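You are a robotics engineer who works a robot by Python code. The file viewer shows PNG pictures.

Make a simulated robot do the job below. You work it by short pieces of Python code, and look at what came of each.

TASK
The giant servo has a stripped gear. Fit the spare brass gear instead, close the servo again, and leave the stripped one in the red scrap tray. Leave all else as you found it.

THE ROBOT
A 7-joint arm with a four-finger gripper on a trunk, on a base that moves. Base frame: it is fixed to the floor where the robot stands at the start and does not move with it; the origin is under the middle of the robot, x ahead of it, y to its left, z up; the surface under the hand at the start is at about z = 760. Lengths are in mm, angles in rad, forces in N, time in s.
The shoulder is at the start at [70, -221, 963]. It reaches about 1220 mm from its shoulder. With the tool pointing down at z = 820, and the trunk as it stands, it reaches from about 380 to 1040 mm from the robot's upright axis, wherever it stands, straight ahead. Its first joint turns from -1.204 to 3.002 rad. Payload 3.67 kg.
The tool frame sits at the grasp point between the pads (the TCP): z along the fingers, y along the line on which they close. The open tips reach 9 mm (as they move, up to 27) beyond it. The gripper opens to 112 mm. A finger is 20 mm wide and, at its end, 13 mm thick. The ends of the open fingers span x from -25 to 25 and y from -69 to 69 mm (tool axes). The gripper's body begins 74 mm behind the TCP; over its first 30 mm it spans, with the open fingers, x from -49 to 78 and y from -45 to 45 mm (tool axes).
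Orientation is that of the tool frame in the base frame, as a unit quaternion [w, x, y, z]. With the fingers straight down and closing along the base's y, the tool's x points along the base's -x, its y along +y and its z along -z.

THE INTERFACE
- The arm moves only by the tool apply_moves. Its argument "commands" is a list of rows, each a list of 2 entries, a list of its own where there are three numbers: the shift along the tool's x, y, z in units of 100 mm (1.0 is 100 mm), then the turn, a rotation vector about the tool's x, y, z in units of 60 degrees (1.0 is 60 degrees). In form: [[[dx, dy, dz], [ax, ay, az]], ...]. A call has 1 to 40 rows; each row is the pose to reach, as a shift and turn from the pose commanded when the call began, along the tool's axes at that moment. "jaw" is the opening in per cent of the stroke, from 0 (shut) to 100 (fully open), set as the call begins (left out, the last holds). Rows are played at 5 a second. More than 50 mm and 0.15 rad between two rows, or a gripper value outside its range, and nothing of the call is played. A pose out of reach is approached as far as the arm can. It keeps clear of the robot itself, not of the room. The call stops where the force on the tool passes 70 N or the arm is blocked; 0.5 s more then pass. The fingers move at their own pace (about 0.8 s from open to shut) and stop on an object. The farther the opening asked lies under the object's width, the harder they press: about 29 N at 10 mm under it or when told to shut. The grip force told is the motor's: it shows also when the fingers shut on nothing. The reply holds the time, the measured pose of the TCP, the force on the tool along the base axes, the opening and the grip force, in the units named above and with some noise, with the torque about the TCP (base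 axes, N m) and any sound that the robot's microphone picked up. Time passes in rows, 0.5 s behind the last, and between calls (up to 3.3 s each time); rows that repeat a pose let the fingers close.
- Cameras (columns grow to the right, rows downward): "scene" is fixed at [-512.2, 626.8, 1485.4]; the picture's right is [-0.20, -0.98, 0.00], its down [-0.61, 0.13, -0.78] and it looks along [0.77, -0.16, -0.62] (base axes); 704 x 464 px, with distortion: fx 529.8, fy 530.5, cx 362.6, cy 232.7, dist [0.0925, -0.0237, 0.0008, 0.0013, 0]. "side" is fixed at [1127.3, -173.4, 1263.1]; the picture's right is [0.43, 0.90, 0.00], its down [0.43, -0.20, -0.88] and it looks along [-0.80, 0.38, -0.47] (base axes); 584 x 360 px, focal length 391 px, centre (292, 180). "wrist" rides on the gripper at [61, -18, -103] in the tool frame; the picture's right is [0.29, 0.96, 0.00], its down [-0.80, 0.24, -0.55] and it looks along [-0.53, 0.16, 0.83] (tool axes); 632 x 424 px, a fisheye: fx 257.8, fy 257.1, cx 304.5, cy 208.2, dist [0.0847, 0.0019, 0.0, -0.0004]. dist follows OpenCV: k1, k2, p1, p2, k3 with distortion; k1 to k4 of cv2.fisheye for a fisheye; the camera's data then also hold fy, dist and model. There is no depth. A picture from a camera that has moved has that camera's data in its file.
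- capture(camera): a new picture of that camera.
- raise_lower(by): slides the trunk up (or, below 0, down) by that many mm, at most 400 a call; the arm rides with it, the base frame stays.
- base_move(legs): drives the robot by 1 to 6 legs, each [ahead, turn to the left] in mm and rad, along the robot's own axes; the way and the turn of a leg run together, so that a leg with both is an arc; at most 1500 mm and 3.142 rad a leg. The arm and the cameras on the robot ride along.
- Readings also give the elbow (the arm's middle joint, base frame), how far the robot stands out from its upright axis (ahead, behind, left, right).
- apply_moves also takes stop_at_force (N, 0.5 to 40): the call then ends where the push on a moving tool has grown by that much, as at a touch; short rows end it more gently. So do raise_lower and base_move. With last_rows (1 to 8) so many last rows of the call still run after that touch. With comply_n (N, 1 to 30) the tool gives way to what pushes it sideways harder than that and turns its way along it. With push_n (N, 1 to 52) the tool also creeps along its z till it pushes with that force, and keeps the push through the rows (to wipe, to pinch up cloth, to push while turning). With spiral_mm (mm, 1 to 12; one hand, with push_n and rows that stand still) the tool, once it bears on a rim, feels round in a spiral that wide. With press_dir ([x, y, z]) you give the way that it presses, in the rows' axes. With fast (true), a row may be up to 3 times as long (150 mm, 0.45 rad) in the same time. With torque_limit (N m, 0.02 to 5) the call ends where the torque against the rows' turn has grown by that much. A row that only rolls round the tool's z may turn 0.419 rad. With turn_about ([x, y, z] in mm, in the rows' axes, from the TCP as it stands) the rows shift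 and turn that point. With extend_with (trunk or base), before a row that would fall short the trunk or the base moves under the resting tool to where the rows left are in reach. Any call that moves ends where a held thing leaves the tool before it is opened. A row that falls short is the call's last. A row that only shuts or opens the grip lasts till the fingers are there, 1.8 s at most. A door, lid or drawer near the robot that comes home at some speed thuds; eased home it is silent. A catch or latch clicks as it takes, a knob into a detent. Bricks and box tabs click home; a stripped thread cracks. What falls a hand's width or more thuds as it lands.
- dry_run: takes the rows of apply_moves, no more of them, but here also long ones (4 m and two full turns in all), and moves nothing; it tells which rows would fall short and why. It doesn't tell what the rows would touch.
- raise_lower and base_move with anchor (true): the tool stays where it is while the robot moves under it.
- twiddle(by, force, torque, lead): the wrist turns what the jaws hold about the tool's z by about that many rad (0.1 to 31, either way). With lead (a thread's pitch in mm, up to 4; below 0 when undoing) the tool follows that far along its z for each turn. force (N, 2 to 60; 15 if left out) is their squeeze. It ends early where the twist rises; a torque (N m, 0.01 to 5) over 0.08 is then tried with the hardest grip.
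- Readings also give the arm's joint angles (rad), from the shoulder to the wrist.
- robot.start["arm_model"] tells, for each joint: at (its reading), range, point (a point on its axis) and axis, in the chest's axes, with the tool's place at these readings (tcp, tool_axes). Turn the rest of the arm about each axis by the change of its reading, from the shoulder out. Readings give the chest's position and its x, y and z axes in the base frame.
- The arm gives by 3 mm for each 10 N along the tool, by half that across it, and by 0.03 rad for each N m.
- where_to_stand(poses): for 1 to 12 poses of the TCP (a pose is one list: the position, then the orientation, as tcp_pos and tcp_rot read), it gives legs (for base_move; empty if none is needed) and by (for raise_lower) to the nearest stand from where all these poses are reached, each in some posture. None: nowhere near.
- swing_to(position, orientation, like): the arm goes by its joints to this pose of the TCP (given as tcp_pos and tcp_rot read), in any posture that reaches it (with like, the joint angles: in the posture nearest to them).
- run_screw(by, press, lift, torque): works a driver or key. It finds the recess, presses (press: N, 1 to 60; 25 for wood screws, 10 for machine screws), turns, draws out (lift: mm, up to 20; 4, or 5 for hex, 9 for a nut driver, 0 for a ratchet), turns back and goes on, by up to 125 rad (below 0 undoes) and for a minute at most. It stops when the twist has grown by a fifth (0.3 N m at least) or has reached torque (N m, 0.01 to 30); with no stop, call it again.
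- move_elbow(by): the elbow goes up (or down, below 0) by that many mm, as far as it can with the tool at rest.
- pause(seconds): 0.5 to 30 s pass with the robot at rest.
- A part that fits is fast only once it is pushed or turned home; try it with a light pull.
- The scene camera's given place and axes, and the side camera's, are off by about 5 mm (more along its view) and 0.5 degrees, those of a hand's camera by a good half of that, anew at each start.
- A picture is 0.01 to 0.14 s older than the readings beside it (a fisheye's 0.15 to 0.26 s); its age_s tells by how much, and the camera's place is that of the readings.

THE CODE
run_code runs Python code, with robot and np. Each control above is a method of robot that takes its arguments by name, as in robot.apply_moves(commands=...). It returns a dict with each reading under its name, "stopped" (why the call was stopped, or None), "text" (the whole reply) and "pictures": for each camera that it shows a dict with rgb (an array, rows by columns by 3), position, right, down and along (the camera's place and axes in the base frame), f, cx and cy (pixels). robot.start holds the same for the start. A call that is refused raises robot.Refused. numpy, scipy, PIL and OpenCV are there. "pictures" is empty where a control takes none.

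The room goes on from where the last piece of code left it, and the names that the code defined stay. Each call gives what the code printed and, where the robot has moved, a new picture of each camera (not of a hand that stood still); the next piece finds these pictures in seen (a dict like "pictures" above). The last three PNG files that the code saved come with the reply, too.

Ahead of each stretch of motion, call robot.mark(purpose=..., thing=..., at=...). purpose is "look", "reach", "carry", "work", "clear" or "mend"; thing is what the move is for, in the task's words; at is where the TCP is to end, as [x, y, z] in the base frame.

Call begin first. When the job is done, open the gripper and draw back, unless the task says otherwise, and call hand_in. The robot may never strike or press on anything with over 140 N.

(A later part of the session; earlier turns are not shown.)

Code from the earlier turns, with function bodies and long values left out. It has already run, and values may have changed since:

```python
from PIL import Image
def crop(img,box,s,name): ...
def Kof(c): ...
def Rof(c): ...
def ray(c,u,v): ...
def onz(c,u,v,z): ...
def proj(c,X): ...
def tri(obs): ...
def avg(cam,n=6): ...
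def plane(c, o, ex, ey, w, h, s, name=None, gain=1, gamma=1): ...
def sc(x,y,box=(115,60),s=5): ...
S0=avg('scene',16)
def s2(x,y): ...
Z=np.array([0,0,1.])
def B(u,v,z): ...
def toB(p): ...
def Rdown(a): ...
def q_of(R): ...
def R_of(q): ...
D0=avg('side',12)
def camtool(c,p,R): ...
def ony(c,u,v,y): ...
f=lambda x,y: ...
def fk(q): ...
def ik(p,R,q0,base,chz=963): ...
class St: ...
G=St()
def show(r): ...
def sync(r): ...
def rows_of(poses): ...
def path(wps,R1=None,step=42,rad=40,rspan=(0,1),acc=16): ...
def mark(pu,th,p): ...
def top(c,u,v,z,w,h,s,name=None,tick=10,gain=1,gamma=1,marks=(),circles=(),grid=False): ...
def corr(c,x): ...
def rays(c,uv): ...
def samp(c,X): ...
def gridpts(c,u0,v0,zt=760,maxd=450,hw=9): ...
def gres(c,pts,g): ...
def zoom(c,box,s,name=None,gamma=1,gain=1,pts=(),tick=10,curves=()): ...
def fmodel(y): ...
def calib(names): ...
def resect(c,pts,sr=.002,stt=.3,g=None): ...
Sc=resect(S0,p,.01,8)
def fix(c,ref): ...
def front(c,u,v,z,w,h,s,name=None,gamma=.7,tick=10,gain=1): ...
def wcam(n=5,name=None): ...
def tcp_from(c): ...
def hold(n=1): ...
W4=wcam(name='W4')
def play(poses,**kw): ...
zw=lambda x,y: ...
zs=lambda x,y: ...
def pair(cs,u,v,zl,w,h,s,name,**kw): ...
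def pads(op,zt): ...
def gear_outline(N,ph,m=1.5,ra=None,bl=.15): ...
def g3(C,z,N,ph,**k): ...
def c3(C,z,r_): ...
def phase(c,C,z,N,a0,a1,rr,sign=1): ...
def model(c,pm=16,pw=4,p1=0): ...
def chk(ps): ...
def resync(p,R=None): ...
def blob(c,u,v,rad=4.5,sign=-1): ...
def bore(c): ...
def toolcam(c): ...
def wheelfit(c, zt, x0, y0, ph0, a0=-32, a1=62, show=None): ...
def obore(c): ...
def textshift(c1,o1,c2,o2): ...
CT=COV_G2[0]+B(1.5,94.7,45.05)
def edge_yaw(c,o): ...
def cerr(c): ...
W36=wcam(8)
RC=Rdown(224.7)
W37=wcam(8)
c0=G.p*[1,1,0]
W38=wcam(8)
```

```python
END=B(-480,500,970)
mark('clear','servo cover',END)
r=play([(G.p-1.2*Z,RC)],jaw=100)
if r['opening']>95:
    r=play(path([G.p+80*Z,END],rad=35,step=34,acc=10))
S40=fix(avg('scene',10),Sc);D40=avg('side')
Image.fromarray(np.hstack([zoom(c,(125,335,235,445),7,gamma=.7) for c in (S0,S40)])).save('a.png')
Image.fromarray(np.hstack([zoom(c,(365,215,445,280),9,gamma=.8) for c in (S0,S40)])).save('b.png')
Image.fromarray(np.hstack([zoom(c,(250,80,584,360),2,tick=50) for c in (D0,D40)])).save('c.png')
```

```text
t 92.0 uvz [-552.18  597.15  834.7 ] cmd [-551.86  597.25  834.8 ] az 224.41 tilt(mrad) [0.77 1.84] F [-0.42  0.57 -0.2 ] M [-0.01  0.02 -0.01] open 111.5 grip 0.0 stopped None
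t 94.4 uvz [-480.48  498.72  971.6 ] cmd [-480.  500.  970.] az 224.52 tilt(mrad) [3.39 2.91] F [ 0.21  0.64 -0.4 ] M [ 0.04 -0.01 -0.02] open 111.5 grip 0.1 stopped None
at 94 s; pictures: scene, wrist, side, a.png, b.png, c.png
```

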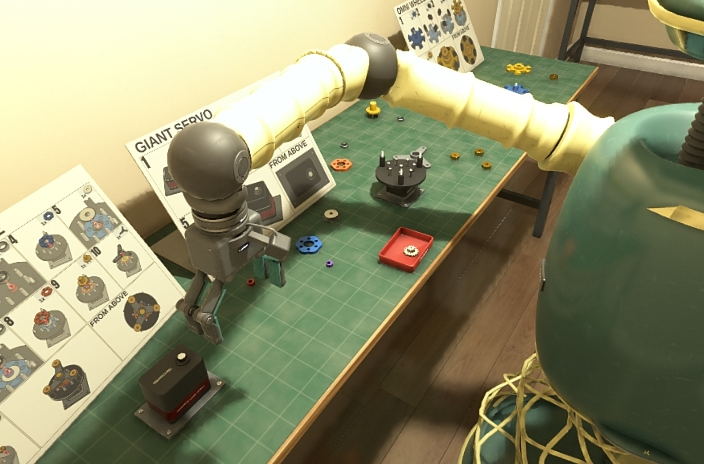

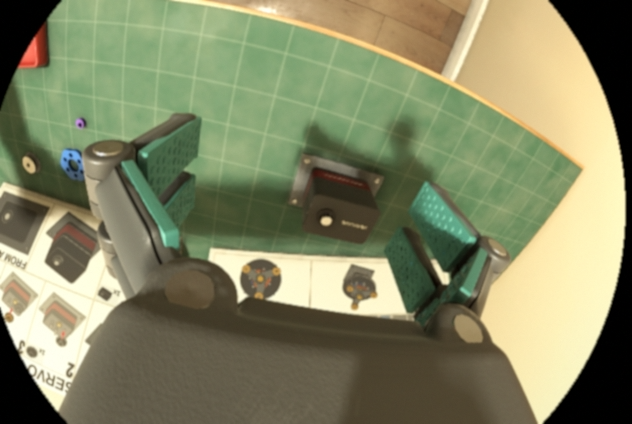

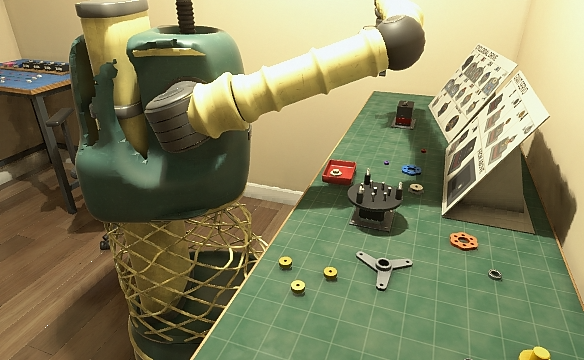

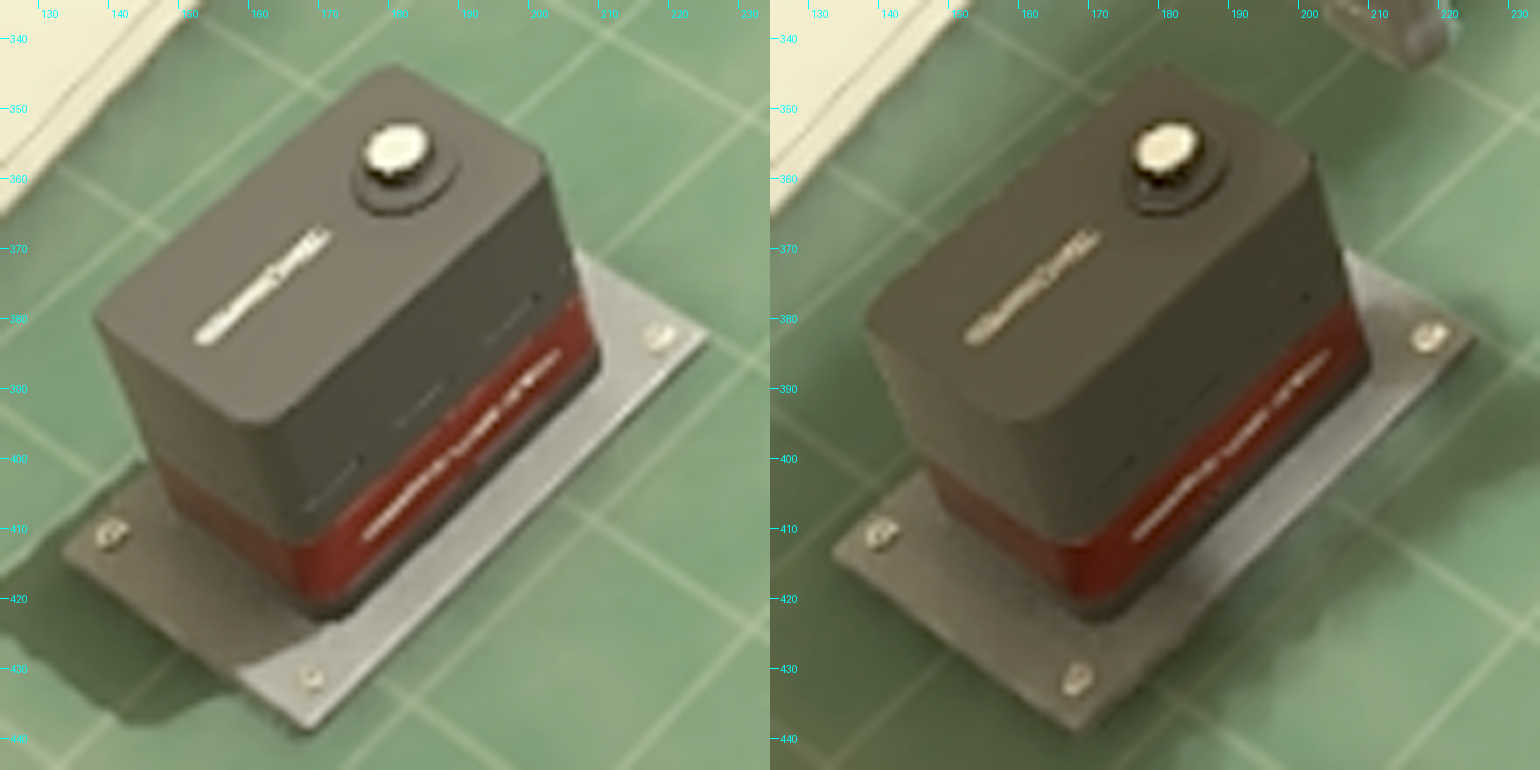

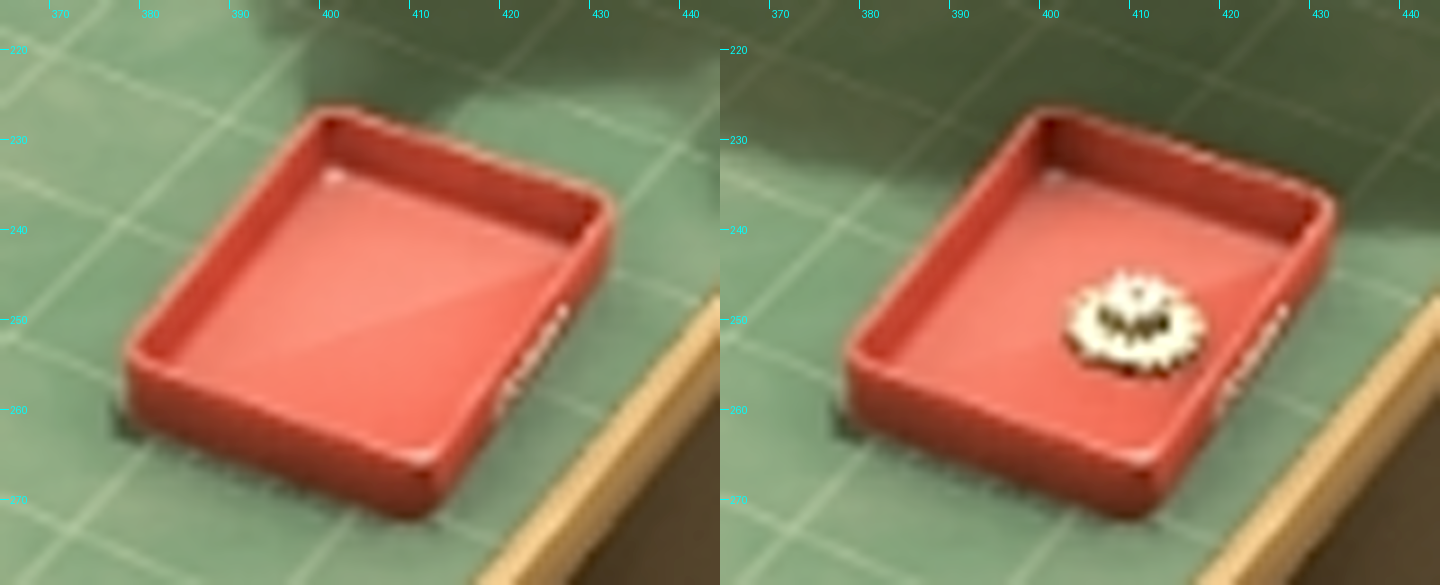

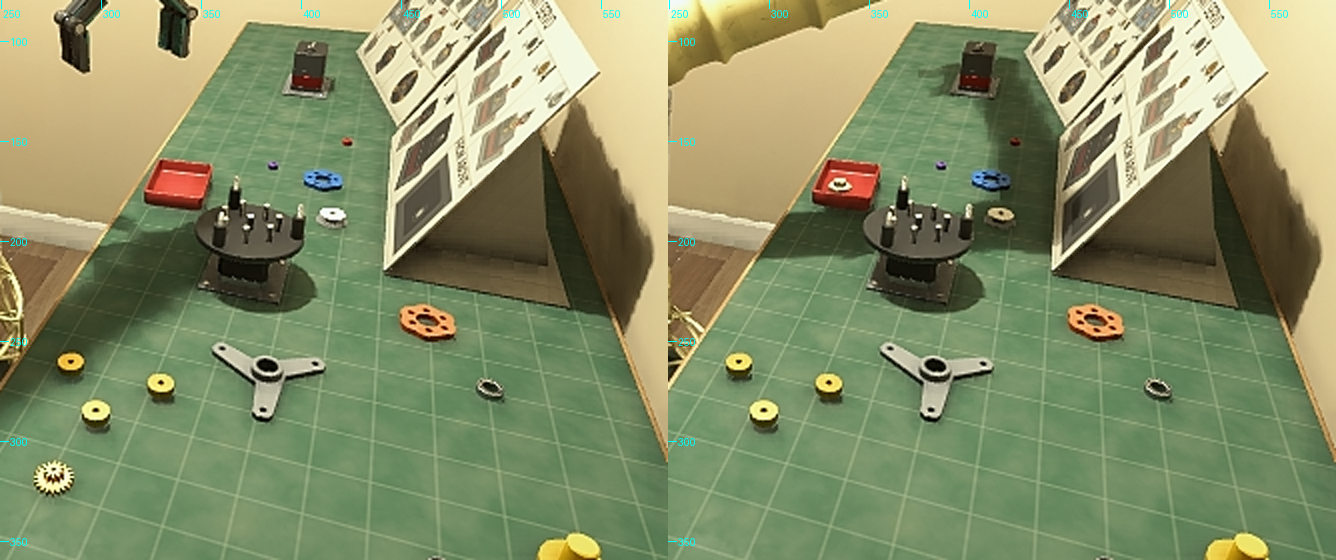

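Request:
hand_in()

```text
Handed in.
```

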